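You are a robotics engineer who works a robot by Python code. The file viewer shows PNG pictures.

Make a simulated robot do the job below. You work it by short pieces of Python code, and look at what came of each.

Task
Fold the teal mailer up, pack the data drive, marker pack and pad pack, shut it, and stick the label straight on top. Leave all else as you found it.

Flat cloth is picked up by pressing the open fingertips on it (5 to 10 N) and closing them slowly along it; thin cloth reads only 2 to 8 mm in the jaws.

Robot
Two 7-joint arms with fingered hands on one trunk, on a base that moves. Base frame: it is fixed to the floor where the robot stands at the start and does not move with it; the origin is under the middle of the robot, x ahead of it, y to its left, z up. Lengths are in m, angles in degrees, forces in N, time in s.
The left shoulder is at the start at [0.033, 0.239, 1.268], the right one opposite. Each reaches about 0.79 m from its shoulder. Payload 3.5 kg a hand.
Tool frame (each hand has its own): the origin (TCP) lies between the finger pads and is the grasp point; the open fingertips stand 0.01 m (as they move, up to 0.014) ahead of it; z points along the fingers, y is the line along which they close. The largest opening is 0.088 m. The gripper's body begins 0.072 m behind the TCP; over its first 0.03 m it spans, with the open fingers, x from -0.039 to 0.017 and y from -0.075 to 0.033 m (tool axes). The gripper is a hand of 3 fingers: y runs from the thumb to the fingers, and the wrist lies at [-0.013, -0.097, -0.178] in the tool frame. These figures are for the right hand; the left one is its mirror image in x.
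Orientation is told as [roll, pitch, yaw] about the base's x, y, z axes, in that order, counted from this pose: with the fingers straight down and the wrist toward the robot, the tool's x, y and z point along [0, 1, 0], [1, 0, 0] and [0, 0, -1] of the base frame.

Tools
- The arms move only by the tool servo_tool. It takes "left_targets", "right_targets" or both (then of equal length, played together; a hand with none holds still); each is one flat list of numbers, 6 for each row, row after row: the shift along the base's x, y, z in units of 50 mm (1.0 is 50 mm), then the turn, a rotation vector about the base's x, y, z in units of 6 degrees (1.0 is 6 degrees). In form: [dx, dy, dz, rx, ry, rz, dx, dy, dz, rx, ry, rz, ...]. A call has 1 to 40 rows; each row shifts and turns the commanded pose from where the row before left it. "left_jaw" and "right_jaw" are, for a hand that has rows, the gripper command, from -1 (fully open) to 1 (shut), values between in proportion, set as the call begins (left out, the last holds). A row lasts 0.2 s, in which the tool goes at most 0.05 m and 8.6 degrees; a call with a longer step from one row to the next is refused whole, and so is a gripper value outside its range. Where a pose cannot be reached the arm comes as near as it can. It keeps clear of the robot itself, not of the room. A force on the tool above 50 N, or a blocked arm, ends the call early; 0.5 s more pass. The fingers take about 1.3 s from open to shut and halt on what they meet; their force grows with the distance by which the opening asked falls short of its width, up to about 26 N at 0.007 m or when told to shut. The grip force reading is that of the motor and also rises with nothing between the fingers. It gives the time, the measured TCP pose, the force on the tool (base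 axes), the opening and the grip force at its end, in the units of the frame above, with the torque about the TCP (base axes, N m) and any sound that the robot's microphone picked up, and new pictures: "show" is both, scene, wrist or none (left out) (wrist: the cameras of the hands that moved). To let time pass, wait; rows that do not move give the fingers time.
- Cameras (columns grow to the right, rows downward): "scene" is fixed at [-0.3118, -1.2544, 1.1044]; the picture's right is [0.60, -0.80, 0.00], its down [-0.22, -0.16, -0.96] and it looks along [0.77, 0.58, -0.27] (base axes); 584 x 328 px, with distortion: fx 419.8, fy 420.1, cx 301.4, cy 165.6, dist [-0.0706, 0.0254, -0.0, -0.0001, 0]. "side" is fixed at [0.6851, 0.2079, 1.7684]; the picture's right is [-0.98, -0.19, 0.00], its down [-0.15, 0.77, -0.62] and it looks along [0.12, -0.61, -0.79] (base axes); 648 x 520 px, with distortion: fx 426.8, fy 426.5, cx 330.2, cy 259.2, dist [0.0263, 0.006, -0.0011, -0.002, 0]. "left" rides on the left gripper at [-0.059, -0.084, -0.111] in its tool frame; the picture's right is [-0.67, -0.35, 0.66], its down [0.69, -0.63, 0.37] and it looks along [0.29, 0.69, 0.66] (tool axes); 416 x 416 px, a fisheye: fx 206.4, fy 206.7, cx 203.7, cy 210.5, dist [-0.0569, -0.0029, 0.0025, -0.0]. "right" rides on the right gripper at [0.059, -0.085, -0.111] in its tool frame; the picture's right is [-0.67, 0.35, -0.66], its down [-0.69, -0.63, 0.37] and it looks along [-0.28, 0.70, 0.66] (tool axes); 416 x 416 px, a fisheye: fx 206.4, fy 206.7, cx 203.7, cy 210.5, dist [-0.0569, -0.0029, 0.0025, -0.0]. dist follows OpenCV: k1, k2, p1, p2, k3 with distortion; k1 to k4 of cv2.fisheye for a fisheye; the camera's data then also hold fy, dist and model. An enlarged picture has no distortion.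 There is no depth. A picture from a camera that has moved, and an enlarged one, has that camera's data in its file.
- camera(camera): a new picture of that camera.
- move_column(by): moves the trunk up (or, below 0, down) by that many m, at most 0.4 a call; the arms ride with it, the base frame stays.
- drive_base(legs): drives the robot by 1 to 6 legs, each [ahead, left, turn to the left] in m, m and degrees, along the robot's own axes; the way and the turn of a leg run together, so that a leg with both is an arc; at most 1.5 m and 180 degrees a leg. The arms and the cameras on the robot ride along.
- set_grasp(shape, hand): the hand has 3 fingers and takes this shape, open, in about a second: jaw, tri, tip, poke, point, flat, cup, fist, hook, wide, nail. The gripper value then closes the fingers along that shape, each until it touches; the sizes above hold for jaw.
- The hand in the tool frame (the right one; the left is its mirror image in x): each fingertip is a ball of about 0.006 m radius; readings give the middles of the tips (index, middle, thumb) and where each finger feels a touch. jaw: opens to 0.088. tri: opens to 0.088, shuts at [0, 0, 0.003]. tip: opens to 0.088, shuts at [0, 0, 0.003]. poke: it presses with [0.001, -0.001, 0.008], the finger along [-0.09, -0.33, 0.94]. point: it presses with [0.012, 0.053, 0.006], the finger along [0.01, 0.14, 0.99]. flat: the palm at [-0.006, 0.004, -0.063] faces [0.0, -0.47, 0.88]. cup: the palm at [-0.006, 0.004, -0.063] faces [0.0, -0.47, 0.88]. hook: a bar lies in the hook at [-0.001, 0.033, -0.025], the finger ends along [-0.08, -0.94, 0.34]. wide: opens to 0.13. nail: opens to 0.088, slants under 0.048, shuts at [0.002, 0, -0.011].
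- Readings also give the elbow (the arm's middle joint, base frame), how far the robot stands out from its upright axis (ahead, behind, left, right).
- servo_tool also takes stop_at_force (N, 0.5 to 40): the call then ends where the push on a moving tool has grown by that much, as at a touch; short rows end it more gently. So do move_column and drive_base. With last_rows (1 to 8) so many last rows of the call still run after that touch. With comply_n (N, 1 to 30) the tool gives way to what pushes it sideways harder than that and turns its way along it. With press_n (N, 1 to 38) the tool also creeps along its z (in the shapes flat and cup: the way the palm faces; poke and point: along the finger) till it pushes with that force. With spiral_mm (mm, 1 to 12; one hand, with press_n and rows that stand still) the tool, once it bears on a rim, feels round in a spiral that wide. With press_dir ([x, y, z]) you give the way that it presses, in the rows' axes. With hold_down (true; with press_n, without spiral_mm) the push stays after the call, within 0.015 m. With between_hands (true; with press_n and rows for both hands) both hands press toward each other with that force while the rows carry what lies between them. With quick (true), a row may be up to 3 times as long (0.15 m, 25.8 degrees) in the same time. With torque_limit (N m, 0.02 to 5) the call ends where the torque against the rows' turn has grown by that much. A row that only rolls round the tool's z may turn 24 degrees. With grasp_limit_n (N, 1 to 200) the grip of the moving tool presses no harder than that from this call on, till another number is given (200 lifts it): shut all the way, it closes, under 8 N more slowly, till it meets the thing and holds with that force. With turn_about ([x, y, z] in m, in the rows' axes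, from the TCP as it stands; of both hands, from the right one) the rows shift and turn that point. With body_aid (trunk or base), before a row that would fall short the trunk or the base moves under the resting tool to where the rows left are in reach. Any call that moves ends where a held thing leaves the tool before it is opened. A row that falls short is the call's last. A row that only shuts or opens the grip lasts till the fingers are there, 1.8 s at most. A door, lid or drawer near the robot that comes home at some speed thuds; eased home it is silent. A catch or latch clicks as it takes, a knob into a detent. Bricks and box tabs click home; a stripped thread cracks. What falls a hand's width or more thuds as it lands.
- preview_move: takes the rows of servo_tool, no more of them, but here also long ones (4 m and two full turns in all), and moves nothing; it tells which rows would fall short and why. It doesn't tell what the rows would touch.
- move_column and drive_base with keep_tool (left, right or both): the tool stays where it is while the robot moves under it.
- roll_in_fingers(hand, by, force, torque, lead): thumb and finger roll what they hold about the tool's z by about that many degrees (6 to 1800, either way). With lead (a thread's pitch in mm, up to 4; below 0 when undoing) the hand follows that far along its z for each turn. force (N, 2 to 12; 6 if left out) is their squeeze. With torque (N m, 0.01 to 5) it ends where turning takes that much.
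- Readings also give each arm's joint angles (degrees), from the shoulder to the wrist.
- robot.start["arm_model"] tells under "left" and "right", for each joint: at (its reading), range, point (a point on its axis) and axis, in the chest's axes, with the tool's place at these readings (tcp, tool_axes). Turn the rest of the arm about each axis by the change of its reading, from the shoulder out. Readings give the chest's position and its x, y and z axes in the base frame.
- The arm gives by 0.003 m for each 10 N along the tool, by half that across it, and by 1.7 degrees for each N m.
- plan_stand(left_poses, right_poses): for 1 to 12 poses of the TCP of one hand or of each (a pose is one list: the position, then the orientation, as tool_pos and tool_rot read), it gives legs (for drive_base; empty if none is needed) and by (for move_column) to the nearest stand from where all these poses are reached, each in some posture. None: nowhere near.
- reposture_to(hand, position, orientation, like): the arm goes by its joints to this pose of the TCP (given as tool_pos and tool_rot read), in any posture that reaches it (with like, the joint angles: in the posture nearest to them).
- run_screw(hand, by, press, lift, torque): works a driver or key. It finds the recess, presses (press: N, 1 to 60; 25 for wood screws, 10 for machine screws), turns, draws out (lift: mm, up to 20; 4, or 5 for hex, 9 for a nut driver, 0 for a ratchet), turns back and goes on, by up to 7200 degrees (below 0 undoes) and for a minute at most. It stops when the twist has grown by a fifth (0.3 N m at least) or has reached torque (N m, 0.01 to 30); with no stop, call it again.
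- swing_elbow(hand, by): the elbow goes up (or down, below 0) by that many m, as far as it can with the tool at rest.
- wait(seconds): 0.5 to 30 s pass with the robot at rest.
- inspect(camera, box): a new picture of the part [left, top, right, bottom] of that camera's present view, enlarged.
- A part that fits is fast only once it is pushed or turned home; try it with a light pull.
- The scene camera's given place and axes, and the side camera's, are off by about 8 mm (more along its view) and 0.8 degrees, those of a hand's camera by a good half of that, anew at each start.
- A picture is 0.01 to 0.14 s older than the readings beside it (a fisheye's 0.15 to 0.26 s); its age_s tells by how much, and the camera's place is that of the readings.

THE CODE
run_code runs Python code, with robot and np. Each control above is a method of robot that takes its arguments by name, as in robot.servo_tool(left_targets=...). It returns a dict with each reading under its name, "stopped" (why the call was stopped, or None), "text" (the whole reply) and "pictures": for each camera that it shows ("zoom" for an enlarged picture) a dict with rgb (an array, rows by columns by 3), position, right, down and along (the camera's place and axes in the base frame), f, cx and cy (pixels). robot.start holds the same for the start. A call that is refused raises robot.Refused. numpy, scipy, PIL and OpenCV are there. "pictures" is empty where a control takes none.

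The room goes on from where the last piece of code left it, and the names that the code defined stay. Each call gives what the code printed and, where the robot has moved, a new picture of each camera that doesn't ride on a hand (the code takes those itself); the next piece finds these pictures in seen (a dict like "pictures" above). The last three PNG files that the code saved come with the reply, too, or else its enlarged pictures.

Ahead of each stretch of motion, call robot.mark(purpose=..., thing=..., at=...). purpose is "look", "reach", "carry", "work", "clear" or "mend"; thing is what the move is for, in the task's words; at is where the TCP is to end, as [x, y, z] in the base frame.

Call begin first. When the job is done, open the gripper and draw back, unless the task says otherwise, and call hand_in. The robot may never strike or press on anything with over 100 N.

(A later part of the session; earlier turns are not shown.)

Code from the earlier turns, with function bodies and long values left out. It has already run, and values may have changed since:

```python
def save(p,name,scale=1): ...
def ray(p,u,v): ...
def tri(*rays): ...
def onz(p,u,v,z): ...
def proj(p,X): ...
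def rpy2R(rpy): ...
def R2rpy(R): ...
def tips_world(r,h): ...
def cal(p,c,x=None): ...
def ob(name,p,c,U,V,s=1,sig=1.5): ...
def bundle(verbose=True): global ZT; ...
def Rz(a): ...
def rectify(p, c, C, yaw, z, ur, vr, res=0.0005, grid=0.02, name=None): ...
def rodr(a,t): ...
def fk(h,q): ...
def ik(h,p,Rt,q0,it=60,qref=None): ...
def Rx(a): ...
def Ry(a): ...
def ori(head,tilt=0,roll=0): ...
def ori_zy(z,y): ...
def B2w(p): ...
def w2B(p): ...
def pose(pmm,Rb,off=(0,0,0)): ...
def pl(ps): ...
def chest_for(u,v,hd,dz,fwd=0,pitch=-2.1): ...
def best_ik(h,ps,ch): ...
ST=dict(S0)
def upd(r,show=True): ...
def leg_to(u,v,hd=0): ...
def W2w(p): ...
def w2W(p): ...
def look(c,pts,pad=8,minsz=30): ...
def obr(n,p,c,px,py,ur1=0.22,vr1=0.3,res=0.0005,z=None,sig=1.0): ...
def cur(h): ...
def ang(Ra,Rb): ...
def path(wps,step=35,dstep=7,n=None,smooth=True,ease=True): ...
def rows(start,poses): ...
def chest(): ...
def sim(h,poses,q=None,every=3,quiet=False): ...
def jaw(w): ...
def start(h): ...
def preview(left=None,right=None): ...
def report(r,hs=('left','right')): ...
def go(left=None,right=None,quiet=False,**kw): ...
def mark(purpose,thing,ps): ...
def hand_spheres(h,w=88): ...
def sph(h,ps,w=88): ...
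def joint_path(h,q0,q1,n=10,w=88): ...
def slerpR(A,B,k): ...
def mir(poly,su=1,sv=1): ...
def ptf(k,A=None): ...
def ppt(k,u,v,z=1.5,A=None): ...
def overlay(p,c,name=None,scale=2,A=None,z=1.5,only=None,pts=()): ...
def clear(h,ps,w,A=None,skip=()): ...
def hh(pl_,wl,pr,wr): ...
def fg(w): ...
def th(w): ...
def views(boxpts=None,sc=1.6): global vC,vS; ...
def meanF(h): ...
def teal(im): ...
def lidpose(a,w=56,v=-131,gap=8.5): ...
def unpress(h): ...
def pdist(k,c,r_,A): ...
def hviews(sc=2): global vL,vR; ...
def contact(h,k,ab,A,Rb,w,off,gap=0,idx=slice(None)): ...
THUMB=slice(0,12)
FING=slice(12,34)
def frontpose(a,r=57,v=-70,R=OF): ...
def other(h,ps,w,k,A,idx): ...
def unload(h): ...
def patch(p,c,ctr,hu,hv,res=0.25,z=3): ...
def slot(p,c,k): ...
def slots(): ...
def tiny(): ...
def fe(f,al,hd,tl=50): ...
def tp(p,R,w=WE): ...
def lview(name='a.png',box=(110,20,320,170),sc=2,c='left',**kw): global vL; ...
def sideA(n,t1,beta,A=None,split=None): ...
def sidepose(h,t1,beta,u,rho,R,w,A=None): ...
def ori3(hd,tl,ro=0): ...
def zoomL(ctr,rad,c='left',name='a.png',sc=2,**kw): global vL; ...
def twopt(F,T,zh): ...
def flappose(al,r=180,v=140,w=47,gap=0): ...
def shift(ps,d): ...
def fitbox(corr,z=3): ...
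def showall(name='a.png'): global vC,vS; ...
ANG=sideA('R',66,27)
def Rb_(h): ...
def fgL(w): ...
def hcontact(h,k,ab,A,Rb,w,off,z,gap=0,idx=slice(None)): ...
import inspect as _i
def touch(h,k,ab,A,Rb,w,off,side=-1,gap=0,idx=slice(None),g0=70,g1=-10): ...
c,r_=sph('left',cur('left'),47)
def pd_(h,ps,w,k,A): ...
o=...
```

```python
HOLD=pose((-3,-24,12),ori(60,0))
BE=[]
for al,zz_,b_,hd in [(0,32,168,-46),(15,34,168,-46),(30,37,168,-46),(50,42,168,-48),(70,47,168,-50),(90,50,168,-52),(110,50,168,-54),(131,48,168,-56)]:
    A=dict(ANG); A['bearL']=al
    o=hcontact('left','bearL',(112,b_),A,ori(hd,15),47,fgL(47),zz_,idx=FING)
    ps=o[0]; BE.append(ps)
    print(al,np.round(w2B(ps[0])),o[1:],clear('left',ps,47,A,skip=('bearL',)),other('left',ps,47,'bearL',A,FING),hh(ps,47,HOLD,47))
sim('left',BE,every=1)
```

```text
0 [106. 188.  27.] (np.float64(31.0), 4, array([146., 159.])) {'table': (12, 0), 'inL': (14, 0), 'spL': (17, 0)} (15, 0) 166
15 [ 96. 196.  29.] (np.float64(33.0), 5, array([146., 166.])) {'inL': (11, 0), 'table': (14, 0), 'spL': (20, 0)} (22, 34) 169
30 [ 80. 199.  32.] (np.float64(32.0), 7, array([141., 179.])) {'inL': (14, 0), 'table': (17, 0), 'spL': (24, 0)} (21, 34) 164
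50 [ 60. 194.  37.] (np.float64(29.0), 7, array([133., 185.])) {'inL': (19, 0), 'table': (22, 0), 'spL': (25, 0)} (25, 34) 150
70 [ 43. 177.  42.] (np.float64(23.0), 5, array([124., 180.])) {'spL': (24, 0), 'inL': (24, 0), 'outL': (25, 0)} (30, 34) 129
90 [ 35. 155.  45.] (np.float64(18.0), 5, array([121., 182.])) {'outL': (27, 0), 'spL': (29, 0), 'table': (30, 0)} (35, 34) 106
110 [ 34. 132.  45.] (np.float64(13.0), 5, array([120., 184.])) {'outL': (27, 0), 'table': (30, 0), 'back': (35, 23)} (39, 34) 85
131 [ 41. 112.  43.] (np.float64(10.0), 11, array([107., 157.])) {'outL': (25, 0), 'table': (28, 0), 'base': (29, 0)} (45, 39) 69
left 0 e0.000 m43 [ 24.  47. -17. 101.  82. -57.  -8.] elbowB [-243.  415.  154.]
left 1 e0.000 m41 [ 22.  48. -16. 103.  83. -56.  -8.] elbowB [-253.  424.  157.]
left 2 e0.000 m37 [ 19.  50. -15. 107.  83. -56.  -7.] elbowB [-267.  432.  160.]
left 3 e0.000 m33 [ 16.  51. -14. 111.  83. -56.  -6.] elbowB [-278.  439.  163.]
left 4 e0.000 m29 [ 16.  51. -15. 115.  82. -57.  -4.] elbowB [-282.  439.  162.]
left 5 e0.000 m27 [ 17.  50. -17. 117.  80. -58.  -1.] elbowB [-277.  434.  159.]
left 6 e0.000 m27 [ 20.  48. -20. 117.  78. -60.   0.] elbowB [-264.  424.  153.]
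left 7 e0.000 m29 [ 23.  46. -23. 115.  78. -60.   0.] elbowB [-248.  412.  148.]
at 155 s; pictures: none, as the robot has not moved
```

```python
BE=[]
for al,zz_,b_,hd in [(15,34,160,-46),(30,37,158,-46),(50,42,156,-48),(70,47,156,-50),(90,50,156,-52),(110,50,158,-54),(132,48,162,-56)]:
    A=dict(ANG); A['bearL']=al
    o=hcontact('left','bearL',(112,b_),A,ori(hd,15),47,fgL(47),zz_,idx=FING)
    ps=o[0]; BE.append(ps)
    print(al,np.round(w2B(ps[0])),o[1:],clear('left',ps,47,A,skip=('bearL',)),other('left',ps,47,'bearL',A,FING),hh(ps,47,HOLD,47))
A1=dict(ANG); A1['bearL']=68
for name,tab in {'fing':[(0,-45,15,0),(20,-50,15,0),(45,-55,15,0),(70,-62,15,0),(90,-70,15,0),(110,-80,15,0),(132,-90,15,0)],
                 'fing2':[(0,-50,35,0),(20,-55,35,0),(45,-62,35,0),(70,-70,35,0),(90,-80,35,0),(110,-88,35,0),(132,-95,35,0)]}.items():
    print(name); FE=[]
    for al,hd,tl,ro in tab:
        A=dict(A1); A['fearL']=al
        zz_=ppt('fearL',-105,165,1.5,A)[2]
        o=hcontact('left','fearL',(-105,165),A,ori3(hd,tl,ro),47,fgL(47),zz_,idx=FING)
        ps=o[0]; FE.append(ps)
        print(al,np.round(w2B(ps[0])),o[1:],clear('left',ps,47,A,skip=('fearL',)),other('left',ps,47,'fearL',A,FING),hh(ps,47,HOLD,47))
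    sim('left',FE,every=1)
```

```text
15 [ 98. 189.  29.] (np.float64(34.0), 7, array([149., 164.])) {'inL': (11, 0), 'table': (14, 0), 'spL': (16, 0)} (19, 0) 164
30 [ 86. 192.  32.] (np.float64(35.0), 7, array([145., 171.])) {'inL': (14, 0), 'table': (17, 0), 'spL': (19, 0)} (17, 34) 161
50 [ 68. 188.  37.] (np.float64(31.0), 7, array([138., 176.])) {'inL': (19, 0), 'spL': (21, 0), 'table': (22, 0)} (19, 34) 148
70 [ 52. 173.  42.] (np.float64(24.0), 5, array([130., 171.])) {'outL': (24, 0), 'spL': (24, 0), 'inL': (24, 0)} (24, 34) 129
90 [ 44. 155.  45.] (np.float64(18.0), 5, array([127., 174.])) {'outL': (27, 0), 'spL': (29, 0), 'table': (30, 0)} (31, 34) 110
110 [ 43. 134.  45.] (np.float64(11.0), 5, array([125., 177.])) {'outL': (27, 0), 'back': (29, 23), 'table': (30, 0)} (37, 34) 89
132 [ 46. 114.  43.] (np.float64(9.0), 11, array([110., 153.])) {'outL': (25, 0), 'back': (25, 23), 'table': (28, 0)} (46, 39) 73
fing
0 [-136.  184.   24.] (np.float64(28.0), 16, array([-136.,  170.])) {'outL': (34, 23), 'front': (37, 17), 'spL': (42, 23)} (35, 39) 175
20 [-114.  193.   29.] (np.float64(26.0), 16, array([-135.,  176.])) {'outL': (27, 23), 'spL': (31, 23), 'inL': (34, 23)} (38, 39) 169
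45 [-85. 189.  35.] (np.float64(21.0), 16, array([-132.,  181.])) {'inL': (30, 0), 'outL': (31, 12), 'spL': (33, 0)} (38, 34) 151
70 [-63. 173.  39.] (np.float64(17.0), 5, array([-135.,  164.])) {'spL': (20, 0), 'inL': (20, 0), 'outL': (22, 0)} (36, 34) 129
90 [-50. 158.  40.] (np.float64(16.0), 5, array([-133.,  166.])) {'outL': (21, 0), 'spL': (22, 0), 'inL': (24, 0)} (36, 34) 111
110 [-44. 140.  39.] (np.float64(14.0), 5, array([-132.,  166.])) {'outL': (20, 0), 'table': (24, 0), 'spL': (29, 0)} (35, 34) 91
132 [-44. 121.  36.] (np.float64(13.0), 5, array([-131.,  166.])) {'outL': (17, 0), 'table': (20, 0), 'base': (31, 12)} (33, 34) 73
left 0 e0.000 m2 [-24.  51.  -7. 142.  60. -46.  -2.] elbowB [-466.  448.  190.]
left 1 e0.000 m6 [-18.  59.  -7. 138.  70. -42.  -6.] elbowB [-426.  474.  210.]
left 2 e0.000 m10 [ -9.  64. -11. 134.  79. -42. -10.] elbowB [-380.  486.  218.]
left 3 e0.000 m15 [  2.  66. -18. 129.  88. -44. -17.] elbowB [-335.  486.  219.]
left 4 e0.000 m20 [ 11.  65. -23. 124.  99. -48. -25.] elbowB [-302.  481.  216.]
left 5 e0.000 m25 [ 19.  63. -28. 119. 108. -56. -34.] elbowB [-271.  468.  208.]
left 6 e0.000 m29 [ 25.  59. -32. 115. 115. -64. -39.] elbowB [-245.  452.  198.]
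fing2
0 [-127.  184.   14.] (np.float64(23.0), 16, array([-136.,  176.])) {'outL': (30, 23), 'spL': (38, 23), 'inL': (41, 23)} (36, 39) 177
20 [-104.  189.   19.] (np.float64(19.0), 16, array([-134.,  180.])) {'outL': (25, 23), 'spL': (30, 23), 'inL': (33, 23)} (39, 39) 168
45 [-75. 182.  25.] (np.float64(13.0), 16, array([-131.,  183.])) {'inL': (7, 0), 'spL': (8, 0), 'outL': (9, 0)} (40, 39) 147
70 [-54. 163.  29.] (np.float64(7.0), 0, array([-108.,  159.])) {'outL': (2, 0), 'spL': (4, 0), 'inL': (8, 1)} (40, 34) 121
90 [-45. 148.  30.] (np.float64(8.0), 0, array([-107.,  158.])) {'outL': (3, 0), 'table': (6, 0), 'spL': (13, 2)} (43, 34) 103
110 [-41. 132.  29.] (np.float64(9.0), 0, array([-106.,  158.])) {'outL': (2, 0), 'table': (5, 0), 'spL': (22, 4)} (43, 0) 87
132 [-43. 116.  26.] (np.float64(11.0), 0, array([-105.,  159.])) {'outL': (-2, 0), 'table': (1, 0), 'base': (16, 0)} (35, 0) 74
left 0 e0.000 m16 [-28.  43.  -4. 128. 111. -33. -68.] elbowB [-498.  418.  175.]
left 1 e0.000 m20 [-22.  45.  -3. 124. 117. -40. -65.] elbowB [-466.  429.  167.]
left 2 e0.000 m25 [-13.  47.  -4. 119. 121. -48. -62.] elbowB [-420.  437.  156.]
left 3 e0.000 m30 [ -3.  47.  -8. 114. 124. -57. -59.] elbowB [-374.  434.  144.]
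left 4 e0.000 m34 [  5.  46. -11. 108. 130. -68. -59.] elbowB [-334.  427.  138.]
left 5 e0.000 m31 [ 11.  44. -13. 104. 133. -78. -57.] elbowB [-304.  415.  131.]
left 6 e0.000 m28 [ 16.  41. -16. 100. 136. -85. -56.] elbowB [-282.  401.  125.]
at 155 s; pictures: none, as the robot has not moved
```

```python
h1=pose((-3,-24,14.5),ori(60,0))
rp=path([cur('right'),h1],n=3)
mark('work','teal mailer (hold its base down)',h1)
r=go(right=rp,quiet=True)
print(r['stopped'])
r=upd(robot.servo_tool(right_targets=[0]*18,press_n=24,hold_down=True),False) 
print(ST['text'][:900])
print(w2B(cur('right')[0]))
```

```text
None
t: 156.5
left_tool_pos: [0.4414, -0.7773, 0.791]
left_tool_rot: [-0.2, -15.0, -65.3]
left_force: [-0.9, 0.7, 0.1]
left_mean force: [0.32, -0.2, -0.32]
left_ft_torque: [-0.01, -0.01, 0.03]
left_width: 0.047
left_gripper_force: 0.0
left_shape: jaw
left_fingertips: [[-0.0046, 0.0295, 0.0032], [0.008, 0.0307, 0.0029], [-0.0002, -0.0293, 0.0023]]
left_joint angles: [24.2, 47.8, -16.4, 100.4, 86.0, -57.5, -10.8]
left_elbow: [0.1775, -0.4554, 0.9195]
right_tool_pos: [0.2765, -0.9496, 0.7723]
right_tool_rot: [-0.1, -0.1, 42.3]
right_force: [-1.1, -1.5, 23.5]
right_mean force: [-0.06, -0.6, 15.88]
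right_still pressing with: 24
right_ft_torque: [0.12, 0.03, -0.07]
right_width: 0.0469
right_gripper_force: 0.1
right_shape: jaw
right_fingertips: [[0.004, 0.0288, 0.0029], [-0.0087, 0.0283, 0.0028], [0.0, -0.0306, 0.0013]]
right_touch: [[0.0085, 0.0311, 0.0086], [-0.0079, 0.0276, 0.0094], [0.0022, -0.0
[ -1.4364 -23.6264  12.4   ]
at 157 s; pictures: scene, side
```

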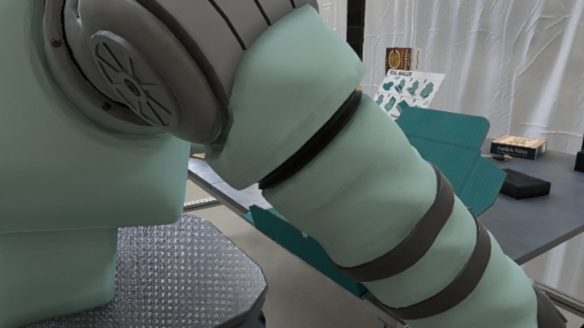

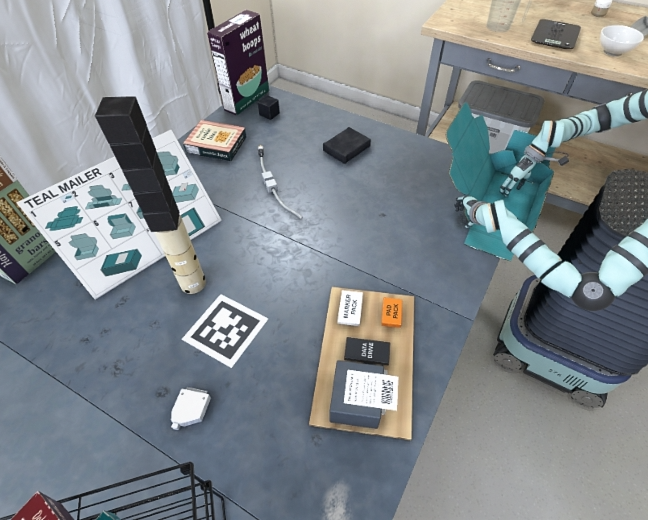

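```python
BE2=[shift(p,d) for p,d in zip(BE,[(-2,0,0),(-4,0,0),(-6,0,0),(-7,-1,0),(-7,-2,0),(-7,-4,0),(-6,-6,0)])]
print([np.round(w2B(p[0])) for p in BE2])
lp=path([cur('left')]+BE2[1:],step=14,dstep=4); print(len(lp))
preview(left=lp)
mark('work','teal mailer (fold rear left ear)',lp[-1])
r=go(left=lp)
print(r['stopped'])
ANG['bearL']=130
showall()
```

```text
[array([ 96., 189.,  29.]), array([ 82., 192.,  32.]), array([ 62., 188.,  37.]), array([ 45., 172.,  42.]), array([ 37., 153.,  45.]), array([ 36., 130.,  45.]), array([ 40., 108.,  43.])]
13
every row is in reach
left fingertips at the last pose, as now bent (base frame): [[0.36, -0.866, 0.808], [0.373, -0.863, 0.808], [0.349, -0.81, 0.792]]
t 159.6 stopped None
left B [ 39.  107.9  43.6] z [ 0.15 -0.21 -0.97] y [ 0.54 -0.8   0.26] F_B [-0.1  0.7 -0.6] w 0.0469 grip 0.0 q [ 22.  45. -22. 115.  77. -61.  -0.]
    tips [[51.6, 81.0, 48.2], [63.7, 87.4, 48.0], [23.3, 130.7, 33.7]]
right B [ -2.3 -24.5  12.6] z [ 0. -0. -1.] y [0.5  0.87 0.  ] F_B [-0.2 -1.3 23.8] w 0.0479 grip 0.1 q [ 44.  28. -49. 108.  64. -80.  28.]
    tips [[8.6, 3.6, 9.9], [20.0, -4.5, 10.3], [-16.5, -50.1, 9.1]]
   | left_touch: [-, [0.0104, 0.0448, -0.0025], -]
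   | right_touch: [[0.0074, 0.0318, 0.0099], [-0.0067, 0.0295, 0.0097], [0.0026, -0.0347, 0.0099]]
   | left joints allow a turn about the tool's z of: [240.0, -100.0]
None
at 160 s; pictures: scene, side, a.png
```

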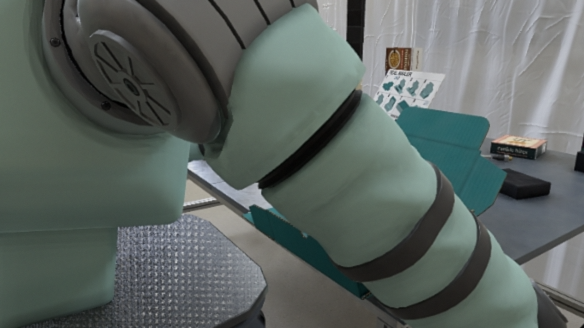

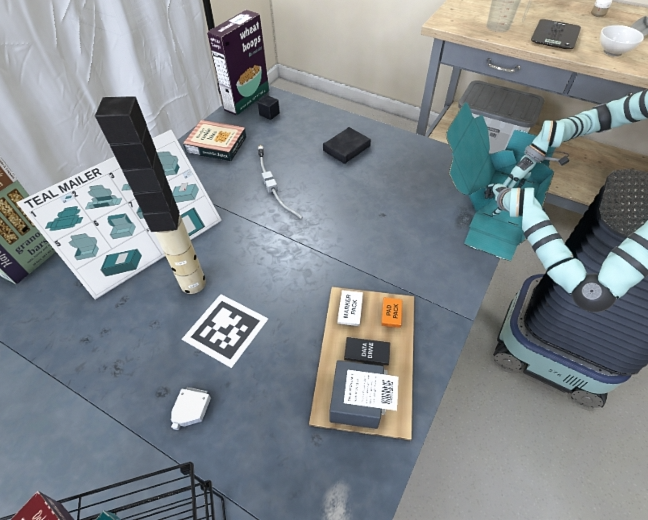

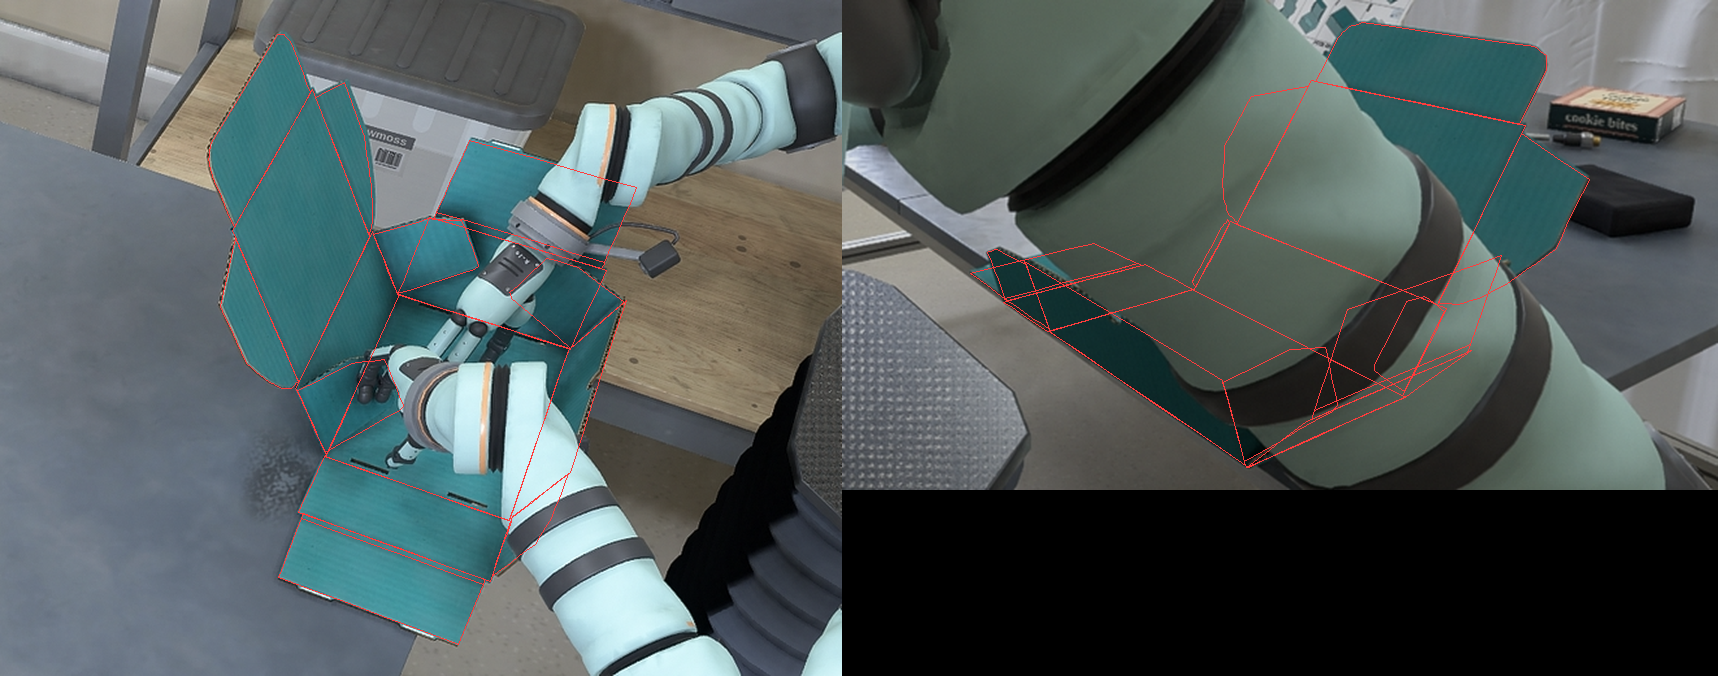

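```python
A1=dict(ANG); A1['bearL']=67
FE=[]
for al,hd,tl,ro,zz_,b_ in [(0,-48,25,0,42,164),(20,-52,25,0,43,162),(45,-57,24,0,45,160),(70,-63,22,0,47,160),(90,-69,20,0,48,160),(110,-75,19,0,48,161),(132,-80,18,0,46,163)]:
    A=dict(A1); A['fearL']=al
    o=hcontact('left','fearL',(-110,b_),A,ori3(hd,tl,ro),47,fgL(47),zz_,idx=FING)
    ps=o[0]; FE.append(ps)
    print(al,np.round(w2B(ps[0])),o[1:],clear('left',ps,47,A,skip=('fearL',)),other('left',ps,47,'fearL',A,FING),hh(ps,47,cur('right'),47))
wp=[cur('left'),pose((12,165,46),ori(-54,17)),pose((-45,235,48),ori(-52,22)),pose((-108,244,42),ori(-50,25)),pose((-148,218,35),ori(-48,26)),shift(FE[0],(-10,6,0))]
ap=path(wp,step=32,dstep=6)
for p in ap: print(np.round(w2B(p[0])),clear('left',p,47,A1))
sim('left',ap+FE,every=2)
```

```text
0 [-131.  184.   32.] (np.float64(23.0), 14, array([-139.,  170.])) {'front': (38, 17), 'outL': (42, 23), 'spL': (48, 23)} (43, 39) 178
20 [-111.  188.   33.] (np.float64(21.0), 15, array([-139.,  174.])) {'outL': (35, 23), 'front': (38, 17), 'spL': (40, 23)} (42, 39) 169
45 [-86. 182.  36.] (np.float64(17.0), 16, array([-138.,  177.])) {'outL': (26, 0), 'spL': (27, 0), 'inL': (27, 0)} (42, 39) 151
70 [-67. 168.  39.] (np.float64(14.0), 5, array([-140.,  159.])) {'outL': (17, 0), 'spL': (17, 0), 'inL': (18, 0)} (39, 34) 130
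90 [-57. 155.  41.] (np.float64(14.0), 5, array([-139.,  160.])) {'outL': (20, 0), 'spL': (21, 0), 'inL': (24, 0)} (39, 34) 114
110 [-52. 139.  41.] (np.float64(13.0), 5, array([-138.,  162.])) {'outL': (21, 0), 'table': (27, 0), 'spL': (30, 0)} (36, 34) 96
132 [-53. 120.  40.] (np.float64(12.0), 5, array([-137.,  165.])) {'outL': (20, 0), 'table': (25, 0), 'front': (29, 12)} (31, 34) 79
[ 31. 127.  44.] {'bearL': (9, 1), 'outL': (26, 0), 'table': (29, 0)}
[ 22. 146.  45.] {'bearL': (2, 23), 'outL': (26, 0), 'table': (29, 0)}
[ 11. 167.  46.] {'bearL': (-3, 25), 'outL': (26, 0), 'spL': (26, 0)}
[ -3. 190.  47.] {'bearL': (20, 12), 'inL': (27, 0), 'spL': (30, 0)}
[-21. 214.  48.] {'inL': (27, 0), 'table': (30, 0), 'spL': (45, 0)}
[-41. 232.  48.] {'inL': (26, 0), 'table': (32, 0), 'spL': (48, 12)}
[-65. 243.  47.] {'inL': (26, 0), 'fearL': (44, 12), 'table': (46, 0)}
[-95. 246.  44.] {'fearL': (29, 13), 'inL': (43, 0), 'spL': (50, 12)}
[-121.  239.   40.] {'fearL': (23, 13), 'inL': (46, 23), 'spL': (53, 23)}
[-144.  225.   37.] {'fearL': (26, 24), 'outL': (57, 23), 'inL': (57, 23)}
[-147.  212.   34.] {'fearL': (21, 25), 'outL': (54, 23), 'spL': (57, 23)}
[-141.  190.   32.] {'fearL': (10, 26), 'front': (48, 17), 'outL': (48, 23)}
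left 1 e0.000 m26 [ 16.  50. -18. 118.  81. -57.  -5.] elbowB [-285.  434.  159.]
left 3 e0.000 m23 [  5.  56. -11. 121.  89. -50. -15.] elbowB [-331.  459.  178.]
left 5 e0.000 m21 [ -9.  58.  -1. 123. 100. -45. -31.] elbowB [-391.  473.  198.]
left 7 e0.000 m16 [-24.  53.   7. 128. 106. -44. -43.] elbowB [-462.  458.  203.]
left 9 e0.000 m10 [-34.  45.   7. 134. 101. -42. -47.] elbowB [-518.  428.  201.]
left 11 e0.000 m6 [-30.  43.   1. 138.  85. -41. -35.] elbowB [-508.  418.  182.]
left 13 e0.000 m11 [-22.  47.  -1. 133.  90. -43. -34.] elbowB [-464.  437.  175.]
left 15 e0.000 m18 [ -4.  54.  -9. 126.  98. -51. -31.] elbowB [-376.  457.  173.]
left 17 e0.000 m23 [ 10.  55. -18. 121. 105. -60. -32.] elbowB [-313.  453.  172.]
left 18 e0.000 m24 [ 14.  54. -22. 120. 106. -63. -31.] elbowB [-292.  445.  169.]
at 160 s; pictures: none, as the robot has not moved
```

```python
FE=[]
for al,hd,tl,ro,zz_,b_ in [(0,-48,25,0,38,164),(20,-52,25,0,38,162),(45,-57,24,0,39,160),(70,-63,22,0,42,160),(90,-69,20,0,44,160),(110,-75,19,0,44,161),(133,-80,18,0,43,163)]:
    A=dict(A1); A['fearL']=al
    o=hcontact('left','fearL',(-108,b_),A,ori3(hd,tl,ro),47,fgL(47),zz_,idx=FING)
    FE.append(o[0])
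wp=[cur('left'),pose((2,160,46),ori(-54,17)),pose((-48,230,46),ori(-52,22)),pose((-105,238,40),ori(-50,25)),pose((-143,214,32),ori(-48,26)),shift(FE[0],(-8,6,0))]
ap=path(wp,step=32,dstep=6)
print([min(v[0] for v in clear('left',p,47,A1).values()) for p in ap])
fe=path([ap[-1]]+FE,step=14,dstep=4); print(len(ap),len(fe))
preview(left=ap+fe)
mark('reach','teal mailer (front left ear)',ap[-1])
r=go(left=ap,quiet=True); print(r['stopped'])
if not r['stopped']:
    ANG['bearL']=67
    mark('work','teal mailer (fold front left ear)',fe[-1])
    r=go(left=fe); print(r['stopped'])
    ANG['fearL']=132
showall()
```

```text
[11, 9, -3, 16, 25, 24, 24, 26, 17, 19, 17, 9]
12 14
every row is in reach
left fingertips at the last pose, as now bent (base frame): [[0.265, -0.825, 0.802], [0.279, -0.828, 0.801], [0.278, -0.77, 0.784]]
None
t 166.7 stopped None
left B [-48.8 120.   36.9] z [ 0.04 -0.3  -0.95] y [ 0.16 -0.94  0.31] F_B [1.2 1.  0.7] w 0.0475 grip 0.1 q [ 15.  52. -21. 119. 107. -65. -32.]
    tips [[-48.6, 90.2, 42.8], [-34.1, 92.7, 43.2], [-53.6, 146.7, 25.7]]
right B [ -2.  -24.   12.7] z [ 0. -0. -1.] y [ 0.5   0.87 -0.  ] F_B [-2.2 -0.9 24.2] w 0.0482 grip 0.1 q [ 45.  28. -49. 108.  64. -80.  28.]
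    tips [[7.4, 3.8, 9.3], [20.5, -3.3, 10.1], [-16.2, -49.6, 9.3]]
   | left_touch: [[-0.0086, 0.0334, 0.0081], -, -]
   | right_touch: [-, [-0.007, 0.0294, 0.0106], [0.003, -0.0343, 0.0094]]
   | left joints allow a turn about the tool's z of: [220.0, -130.0]
None
at 167 s; pictures: scene, side, a.png
```

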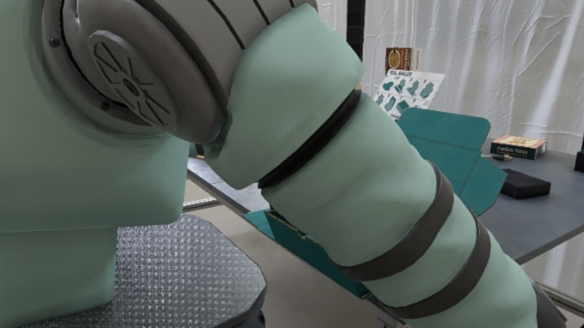

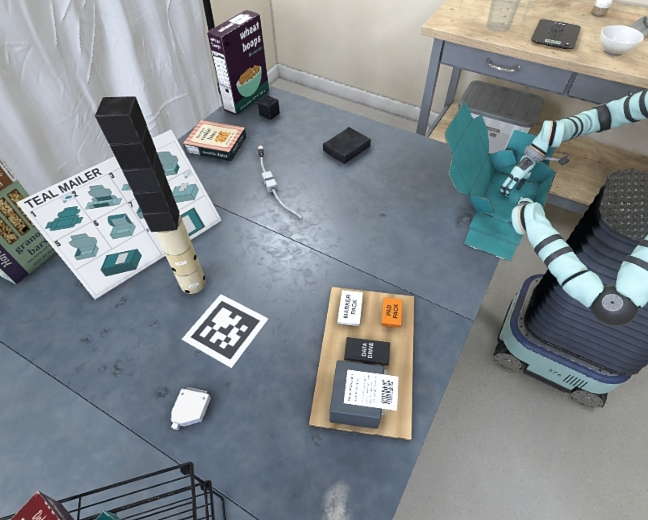

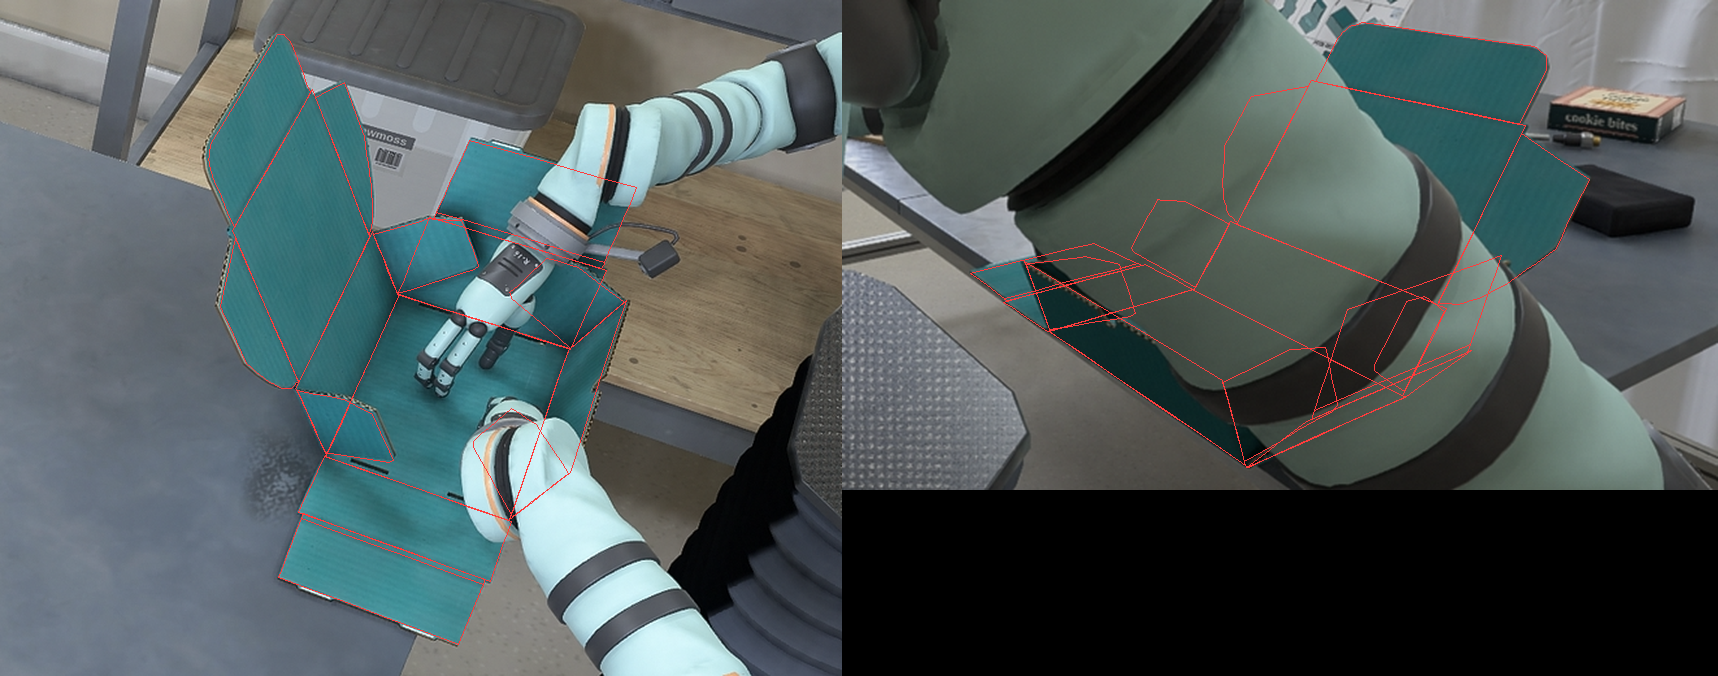

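```python
WL=66
A1=dict(ANG); A1.update(fearL=68,bearL=67,front=70)
LIFTL=[(0,0,-58,56,-62,58,0),(15,0,-56,56,-58,56,-4),(30,0,-53,56,-55,52,-8),(45,0,-50,56,-51,48,-12),(65,0,-48,56,-46,43,-18),(85,0,-47,56,-41,38,-23),(93,15,-47,56,-38,35,-25),(93,40,-47,55,-35,32,-27)]
LF=[]
for t1,be,u,rho,hd,tl,ro in LIFTL:
    A=dict(A1); e_=max(68,min(93,68+(t1-40)*0.5)); A.update(fearL=e_,bearL=e_)
    o=sidepose('left',t1,be,u,rho,ori3(hd,tl,ro),WL,A)
    ps=o[0]; LF.append(ps); A2=sideA('L',t1,be,A)
    c,_=sph('left',ps,WL)
    print(t1,be,np.round(w2B(ps[0])),o[1:],'tips',np.round(c[[12,23,0]]).tolist(),clear('left',ps,WL,A2,skip=('inL',)),other('left',ps,WL,'inL',A2,FING),hh(ps,WL,cur('right'),47))
    print('      right vs box',clear('right',cur('right'),47,A2,skip=('base',)))
sim('left',LF,every=1)
```

```text
0 0 [-71. 272. -57.] (np.float64(25.0), 5, array([-76., 263.])) tips [[-64.0, 249.0, -25.0], [-52.0, 256.0, -25.0], [-80.0, 289.0, -91.0]] {'table': (4, 23), 'spL': (53, 12), 'outL': (58, 12)} (39, 34) 239
      right vs box {'table': (4, 12), 'inR': (37, 47), 'fearR': (39, 44)}
15 0 [-71. 274. -18.] (np.float64(23.0), 5, array([-73., 267.])) tips [[-62.0, 251.0, 13.0], [-50.0, 258.0, 12.0], [-81.0, 291.0, -52.0]] {'table': (8, 23), 'spL': (51, 12), 'outL': (57, 12)} (42, 34) 234
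      right vs box {'table': (4, 12), 'inR': (37, 47), 'fearR': (39, 44)}
30 0 [-70. 266.  22.] (np.float64(19.0), 5, array([-68., 271.])) tips [[-59.0, 241.0, 52.0], [-47.0, 248.0, 50.0], [-83.0, 284.0, -10.0]] {'table': (35, 0), 'spL': (50, 12), 'outL': (56, 12)} (44, 34) 223
      right vs box {'table': (4, 12), 'inR': (37, 47), 'fearR': (39, 44)}
45 0 [-69. 245.  59.] (np.float64(14.0), 4, array([-62., 270.])) tips [[-56.0, 220.0, 87.0], [-44.0, 227.0, 85.0], [-85.0, 264.0, 29.0]] {'table': (46, 0), 'spL': (49, 12), 'outL': (56, 12)} (44, 34) 208
      right vs box {'table': (4, 12), 'inR': (37, 47), 'fearR': (39, 44)}
65 0 [-70. 207.  95.] (np.float64(10.0), 3, array([-57., 267.])) tips [[-54.0, 181.0, 120.0], [-42.0, 189.0, 117.0], [-90.0, 226.0, 67.0]] {'spL': (50, 12), 'outL': (56, 12), 'fearL': (64, 12)} (46, 34) 180
      right vs box {'table': (4, 12), 'inR': (37, 47), 'fearR': (39, 44)}
85 0 [-72. 161. 113.] (np.float64(9.0), 0, array([-53., 254.])) tips [[-53.0, 136.0, 137.0], [-42.0, 144.0, 133.0], [-95.0, 180.0, 88.0]] {'spL': (50, 23), 'outL': (53, 0), 'fearL': (55, 23)} (50, 34) 146
      right vs box {'table': (4, 12), 'inR': (37, 47), 'fearR': (39, 44)}
93 15 [-74. 124. 116.] (np.float64(8.0), 0, array([-52., 256.])) tips [[-52.0, 100.0, 138.0], [-42.0, 108.0, 133.0], [-99.0, 143.0, 93.0]] {'front': (30, 0), 'fearL': (31, 0), 'outL': (33, 0)} (35, 0) 118
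      right vs box {'table': (4, 12), 'inR': (37, 47), 'fearR': (39, 44)}
93 40 [-76.  98. 107.] (np.float64(7.0), 0, array([-52., 256.])) tips [[-52.0, 74.0, 127.0], [-42.0, 82.0, 122.0], [-103.0, 116.0, 85.0]] {'front': (11, 0), 'fearL': (13, 0), 'outL': (21, 0)} (24, 0) 92
      right vs box {'table': (4, 12), 'inR': (37, 47), 'fearR': (39, 44)}
left 0 e0.000 m0 [ -3.  30.   7.  71. 164. -98. -87.] elbowB [-389.  372.   98.]
left 1 e0.000 m9 [ -6.  26.  16.  83. 155. -96. -73.] elbowB [-409.  360.   94.]
left 2 e0.000 m16 [ -9.  26.  20.  96. 148. -92. -61.] elbowB [-422.  359.   96.]
left 3 e0.000 m25 [-10.  26.  20. 108. 139. -85. -50.] elbowB [-431.  359.   99.]
left 4 e0.000 m24 [-11.  28.  17. 120. 128. -76. -35.] elbowB [-432.  366.  103.]
left 5 e0.000 m14 [-10.  29.  11. 130. 113. -68. -20.] elbowB [-426.  371.  104.]
left 6 e0.000 m9 [ -8.  29.   5. 135. 100. -64.  -9.] elbowB [-418.  365.   99.]
left 7 e0.000 m8 [ -7.  27.  -1. 136.  89. -63.  -1.] elbowB [-414.  354.   92.]
at 167 s; pictures: none, as the robot has not moved
```

```python
ch=chest(); q0=np.array(ST['left_joint angles'],float)
def marg(h,ps,q=None):
    q=np.array(ST[h+'_joint angles'],float) if q is None else q
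    o=ik(h,*( (ch[1].T@(ps[0]-ch[0]), ch[1].T@ps[1]) ),q) if False else None
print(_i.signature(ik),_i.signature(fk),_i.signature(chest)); print(ik.__doc__)
print([j['range'] for j in robot.start['arm_model']['left']['joints']] if 'joints' in robot.start['arm_model']['left'] else robot.start['arm_model']['left'].keys())
for hd,tl,ro in [(-62,58,0),(-75,50,0),(-75,58,0),(-50,58,0),(-50,65,0),(-62,50,-10),(-62,58,-15),(-62,58,15),(-75,58,15),(-40,65,10)]:
    o=sidepose('left',0,0,-60,56,ori3(hd,tl,ro),WL,A1); ps=o[0]; c,_=sph('left',ps,WL)
    print((hd,tl,ro),np.round(w2B(ps[0])),o[1:],np.round(c[[12,23,17,28]]).tolist(),clear('left',ps,WL,A1,skip=('inL',)))
    sim('left',[LF[2],LF[1],ps],every=9)
```

```text
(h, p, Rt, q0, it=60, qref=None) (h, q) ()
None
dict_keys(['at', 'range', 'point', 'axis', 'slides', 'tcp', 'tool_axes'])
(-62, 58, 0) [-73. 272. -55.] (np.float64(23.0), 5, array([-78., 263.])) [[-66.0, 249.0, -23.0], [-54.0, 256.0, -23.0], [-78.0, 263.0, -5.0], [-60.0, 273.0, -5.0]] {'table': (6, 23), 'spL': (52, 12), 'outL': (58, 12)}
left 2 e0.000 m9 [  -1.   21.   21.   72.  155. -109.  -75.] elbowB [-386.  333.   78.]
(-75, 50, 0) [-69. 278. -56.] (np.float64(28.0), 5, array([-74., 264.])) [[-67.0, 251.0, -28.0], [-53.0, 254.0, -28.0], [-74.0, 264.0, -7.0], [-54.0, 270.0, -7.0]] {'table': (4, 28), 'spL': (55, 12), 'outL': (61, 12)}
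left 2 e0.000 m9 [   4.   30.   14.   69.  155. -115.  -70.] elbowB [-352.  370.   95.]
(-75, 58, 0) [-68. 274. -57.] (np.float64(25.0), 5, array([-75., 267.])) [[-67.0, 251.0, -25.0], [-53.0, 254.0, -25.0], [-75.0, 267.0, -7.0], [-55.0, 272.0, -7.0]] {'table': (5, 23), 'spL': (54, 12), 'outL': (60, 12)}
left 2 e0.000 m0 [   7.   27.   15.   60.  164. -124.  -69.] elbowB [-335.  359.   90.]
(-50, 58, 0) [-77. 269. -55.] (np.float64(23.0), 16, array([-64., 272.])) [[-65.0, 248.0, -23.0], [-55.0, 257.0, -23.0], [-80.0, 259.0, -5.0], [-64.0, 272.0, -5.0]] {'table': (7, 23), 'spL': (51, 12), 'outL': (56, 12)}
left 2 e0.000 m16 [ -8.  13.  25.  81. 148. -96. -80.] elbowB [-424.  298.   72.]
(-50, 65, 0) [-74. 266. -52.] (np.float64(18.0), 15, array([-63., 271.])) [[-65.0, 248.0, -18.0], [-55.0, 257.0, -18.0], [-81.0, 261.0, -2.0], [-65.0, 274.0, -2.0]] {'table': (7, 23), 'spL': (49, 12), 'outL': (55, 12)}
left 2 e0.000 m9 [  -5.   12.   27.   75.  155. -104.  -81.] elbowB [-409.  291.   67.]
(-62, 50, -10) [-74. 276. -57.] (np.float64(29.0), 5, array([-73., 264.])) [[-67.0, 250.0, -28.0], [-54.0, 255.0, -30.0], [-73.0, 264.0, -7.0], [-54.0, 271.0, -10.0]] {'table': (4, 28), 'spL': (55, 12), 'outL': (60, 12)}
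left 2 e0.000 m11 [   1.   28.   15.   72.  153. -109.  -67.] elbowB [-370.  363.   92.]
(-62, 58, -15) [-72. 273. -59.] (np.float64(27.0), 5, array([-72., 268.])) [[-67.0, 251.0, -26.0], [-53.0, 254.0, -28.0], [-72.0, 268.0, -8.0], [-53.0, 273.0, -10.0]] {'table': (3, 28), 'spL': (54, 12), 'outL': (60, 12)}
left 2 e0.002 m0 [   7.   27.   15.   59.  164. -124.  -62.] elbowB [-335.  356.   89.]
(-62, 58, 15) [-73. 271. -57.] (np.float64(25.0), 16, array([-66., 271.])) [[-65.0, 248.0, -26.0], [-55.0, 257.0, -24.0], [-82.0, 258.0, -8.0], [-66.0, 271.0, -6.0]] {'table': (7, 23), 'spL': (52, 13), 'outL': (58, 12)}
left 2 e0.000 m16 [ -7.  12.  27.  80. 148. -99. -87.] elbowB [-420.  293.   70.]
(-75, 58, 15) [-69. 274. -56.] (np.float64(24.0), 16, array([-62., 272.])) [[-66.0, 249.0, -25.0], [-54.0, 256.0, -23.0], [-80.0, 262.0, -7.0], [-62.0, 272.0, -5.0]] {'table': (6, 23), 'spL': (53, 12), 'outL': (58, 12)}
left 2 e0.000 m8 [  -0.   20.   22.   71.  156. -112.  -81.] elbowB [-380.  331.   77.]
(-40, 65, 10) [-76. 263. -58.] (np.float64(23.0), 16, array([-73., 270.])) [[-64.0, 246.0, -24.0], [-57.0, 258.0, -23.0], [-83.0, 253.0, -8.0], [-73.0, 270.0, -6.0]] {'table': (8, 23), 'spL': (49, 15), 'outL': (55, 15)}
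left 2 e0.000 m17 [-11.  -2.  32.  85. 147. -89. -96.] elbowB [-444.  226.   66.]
at 167 s; pictures: none, as the robot has not moved
```

```python
LIFTL=[(0,0,-60,56,-50,58,0),(15,0,-57,56,-50,56,-4),(30,0,-53,56,-50,52,-8),(45,0,-50,56,-49,48,-12),(65,0,-48,56,-46,43,-18),(85,0,-46,56,-42,38,-23),(93,15,-45,56,-40,35,-25),(93,40,-44,55,-38,32,-27)]
LF=[]
for t1,be,u,rho,hd,tl,ro in LIFTL:
    A=dict(A1); e_=max(68,min(93,68+(t1-40)*0.5)); A.update(fearL=e_,bearL=e_)
    o=sidepose('left',t1,be,u,rho,ori3(hd,tl,ro),WL,A)
    ps=o[0]; LF.append(ps); A2=sideA('L',t1,be,A)
    print(t1,be,np.round(w2B(ps[0])),o[1:],clear('left',ps,WL,A2,skip=('inL',)),hh(ps,WL,cur('right'),47))
wp=[cur('left'),pose((-50,180,44),ori(-72,24)),pose((-78,255,42),ori(-60,38)),pose((-104,302,8),ori(-53,50)),pose((-104,304,-42),ori(-50,57)),shift(LF[0],(-10,12,-8))]
ap=path(wp,step=32,dstep=6)
for p in ap: print(np.round(w2B(p[0])),clear('left',p,WL,A1))
lf=path([ap[-1],shift(LF[0],(0,0,-4))]+LF[1:6],step=18,dstep=4); print(len(lf))
for p in lf[:4]: print(np.round(w2B(p[0])),clear('left',p,WL,A1))
sim('left',ap+lf,every=4)
preview(left=ap+lf)
```

```text
0 0 [-77. 269. -55.] (np.float64(23.0), 16, array([-64., 272.])) {'table': (7, 23), 'spL': (51, 12), 'outL': (56, 12)} 238
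15 0 [-74. 272. -18.] (np.float64(23.0), 5, array([-75., 265.])) {'table': (9, 23), 'spL': (51, 12), 'outL': (56, 12)} 233
30 0 [-71. 264.  21.] (np.float64(20.0), 5, array([-69., 270.])) {'table': (38, 0), 'spL': (50, 12), 'outL': (56, 12)} 223
45 0 [-70. 245.  58.] (np.float64(15.0), 4, array([-62., 269.])) {'table': (46, 0), 'spL': (49, 12), 'outL': (56, 12)} 208
65 0 [-70. 207.  95.] (np.float64(10.0), 3, array([-57., 267.])) {'spL': (50, 12), 'outL': (56, 12), 'fearL': (64, 12)} 180
85 0 [-71. 161. 113.] (np.float64(9.0), 0, array([-52., 254.])) {'spL': (50, 23), 'outL': (53, 0), 'fearL': (55, 23)} 146
93 15 [-72. 125. 116.] (np.float64(8.0), 0, array([-51., 256.])) {'fearL': (31, 0), 'front': (32, 0), 'outL': (33, 0)} 117
93 40 [-72.  99. 106.] (np.float64(6.0), 0, array([-49., 256.])) {'front': (10, 0), 'fearL': (11, 0), 'outL': (16, 0)} 90
[-47. 142.  40.] {'fearL': (6, 21), 'outL': (16, 0), 'spL': (20, 0)}
[-47. 163.  43.] {'fearL': (0, 17), 'spL': (18, 0), 'inL': (18, 0)}
[-51. 183.  44.] {'fearL': (3, 24), 'inL': (17, 0), 'spL': (24, 0)}
[-58. 204.  44.] {'inL': (15, 0), 'fearL': (25, 12), 'table': (30, 0)}
[-66. 224.  43.] {'inL': (13, 0), 'table': (36, 0), 'fearL': (48, 12)}
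[-74. 245.  43.] {'inL': (18, 0), 'table': (44, 0), 'spL': (56, 12)}
[-83. 266.  40.] {'inL': (32, 0), 'table': (52, 0), 'spL': (66, 12)}
[-96. 289.  27.] {'inL': (44, 23), 'table': (55, 23), 'spL': (77, 12)}
[-104.  302.   10.] {'inL': (35, 23), 'table': (48, 23), 'spL': (83, 12)}
[-104.  303.  -12.] {'inL': (22, 23), 'table': (37, 23), 'spL': (81, 12)}
[-104.  304.  -37.] {'inL': (22, 12), 'table': (34, 23), 'spL': (82, 12)}
[-100.  298.  -52.] {'inL': (23, 13), 'table': (30, 23), 'spL': (79, 12)}
[-87. 281. -63.] {'inL': (15, 28), 'table': (17, 23), 'spL': (65, 12)}
17
[-78. 270. -60.] {'inL': (5, 28), 'table': (8, 23), 'spL': (54, 13)}
[-76. 269. -54.] {'inL': (0, 28), 'table': (6, 23), 'spL': (51, 12)}
[-75. 270. -42.] {'inL': (-7, 15), 'table': (4, 23), 'spL': (48, 12)}
[-74. 272. -26.] {'inL': (-4, 23), 'table': (5, 23), 'spL': (48, 12)}
left 3 e0.000 m27 [ -6.  50.  -0. 117. 121. -63. -50.] elbowB [-384.  448.  162.]
left 7 e0.000 m22 [-18.  29.  22. 105. 142. -83. -66.] elbowB [-467.  371.  118.]
left 11 e0.000 m15 [  -8.   12.   33.   80.  149. -107.  -73.] elbowB [-427.  295.   72.]
left 15 e0.000 m21 [  -4.    8.   34.   84.  143. -106.  -68.] elbowB [-410.  275.   64.]
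left 19 e0.000 m24 [  -7.   13.   30.   99.  140. -100.  -53.] elbowB [-422.  303.   73.]
left 23 e0.000 m30 [ -9.  19.  25. 114. 132. -90. -38.] elbowB [-427.  327.   82.]
left 27 e0.000 m19 [ -9.  22.  18. 125. 121. -81. -24.] elbowB [-424.  342.   88.]
left 29 e0.000 m15 [ -8.  24.  14. 129. 114. -77. -17.] elbowB [-419.  347.   89.]
every row is in reach
left fingertips at the last pose, as now bent (base frame): [[0.273, -0.776, 0.891], [0.287, -0.772, 0.886], [0.254, -0.734, 0.852]]
at 167 s; pictures: scene, side
```

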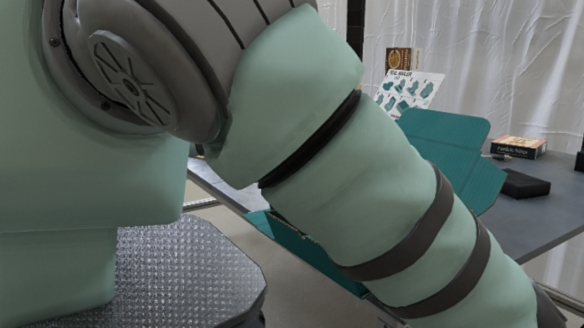

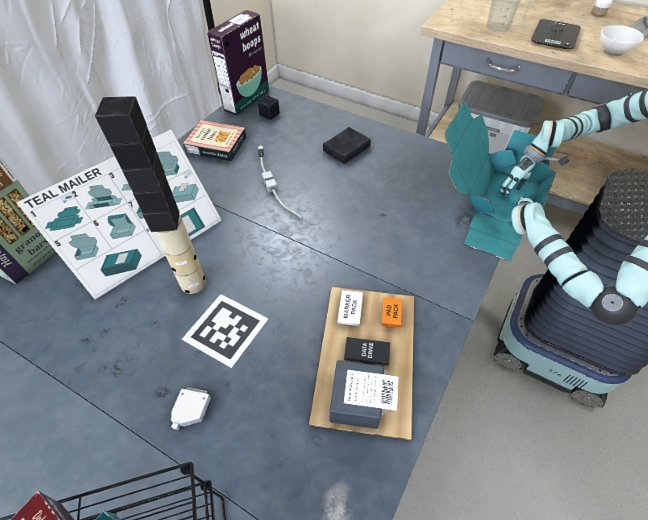

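```python
mark('reach','teal mailer (left side wall)',ap[-1])
r=go(left=ap,left_jaw=jaw(WL)); print(r['stopped'])
ANG.update(A1)
p=robot.camera(camera='left')['pictures']['left']
tb=[W2w(np.array([-132.,v,0])) for v in np.arange(0,400,10)]
o=overlay(p,'left',name='b.png',scale=2,pts=tb)
showall()
```

```text
t 169.9 stopped None
left B [-86.9 279.6 -63.4] z [ 0.55 -0.65 -0.53] y [ 0.34 -0.4   0.85] F_B [ 0.2  0.2 -0.7] w 0.0655 grip 0.0 q [ -9.  18.  21.  78. 154. -95. -85.]
    tips [[-76.4, 259.1, -32.4], [-64.6, 268.5, -32.2], [-98.6, 293.3, -98.4]]
right B [ -2.2 -24.7  12.4] z [ 0.01  0.   -1.  ] y [0.5  0.87 0.01] F_B [-0.2 -2.3 25.4] w 0.0468 grip 0.1 q [ 44.  28. -49. 108.  64. -79.  28.]
    tips [[8.2, 3.9, 9.3], [20.4, -3.8, 9.0], [-17.1, -51.2, 10.1]]
   | right_touch: [[0.0087, 0.0313, 0.0101], [-0.0068, 0.0295, 0.0104], [0.0022, -0.034, 0.0086]]
   | left joints allow a turn about the tool's z of: [160.0, -80.0]
None
at 170 s; pictures: scene, side, b.png, a.png
```

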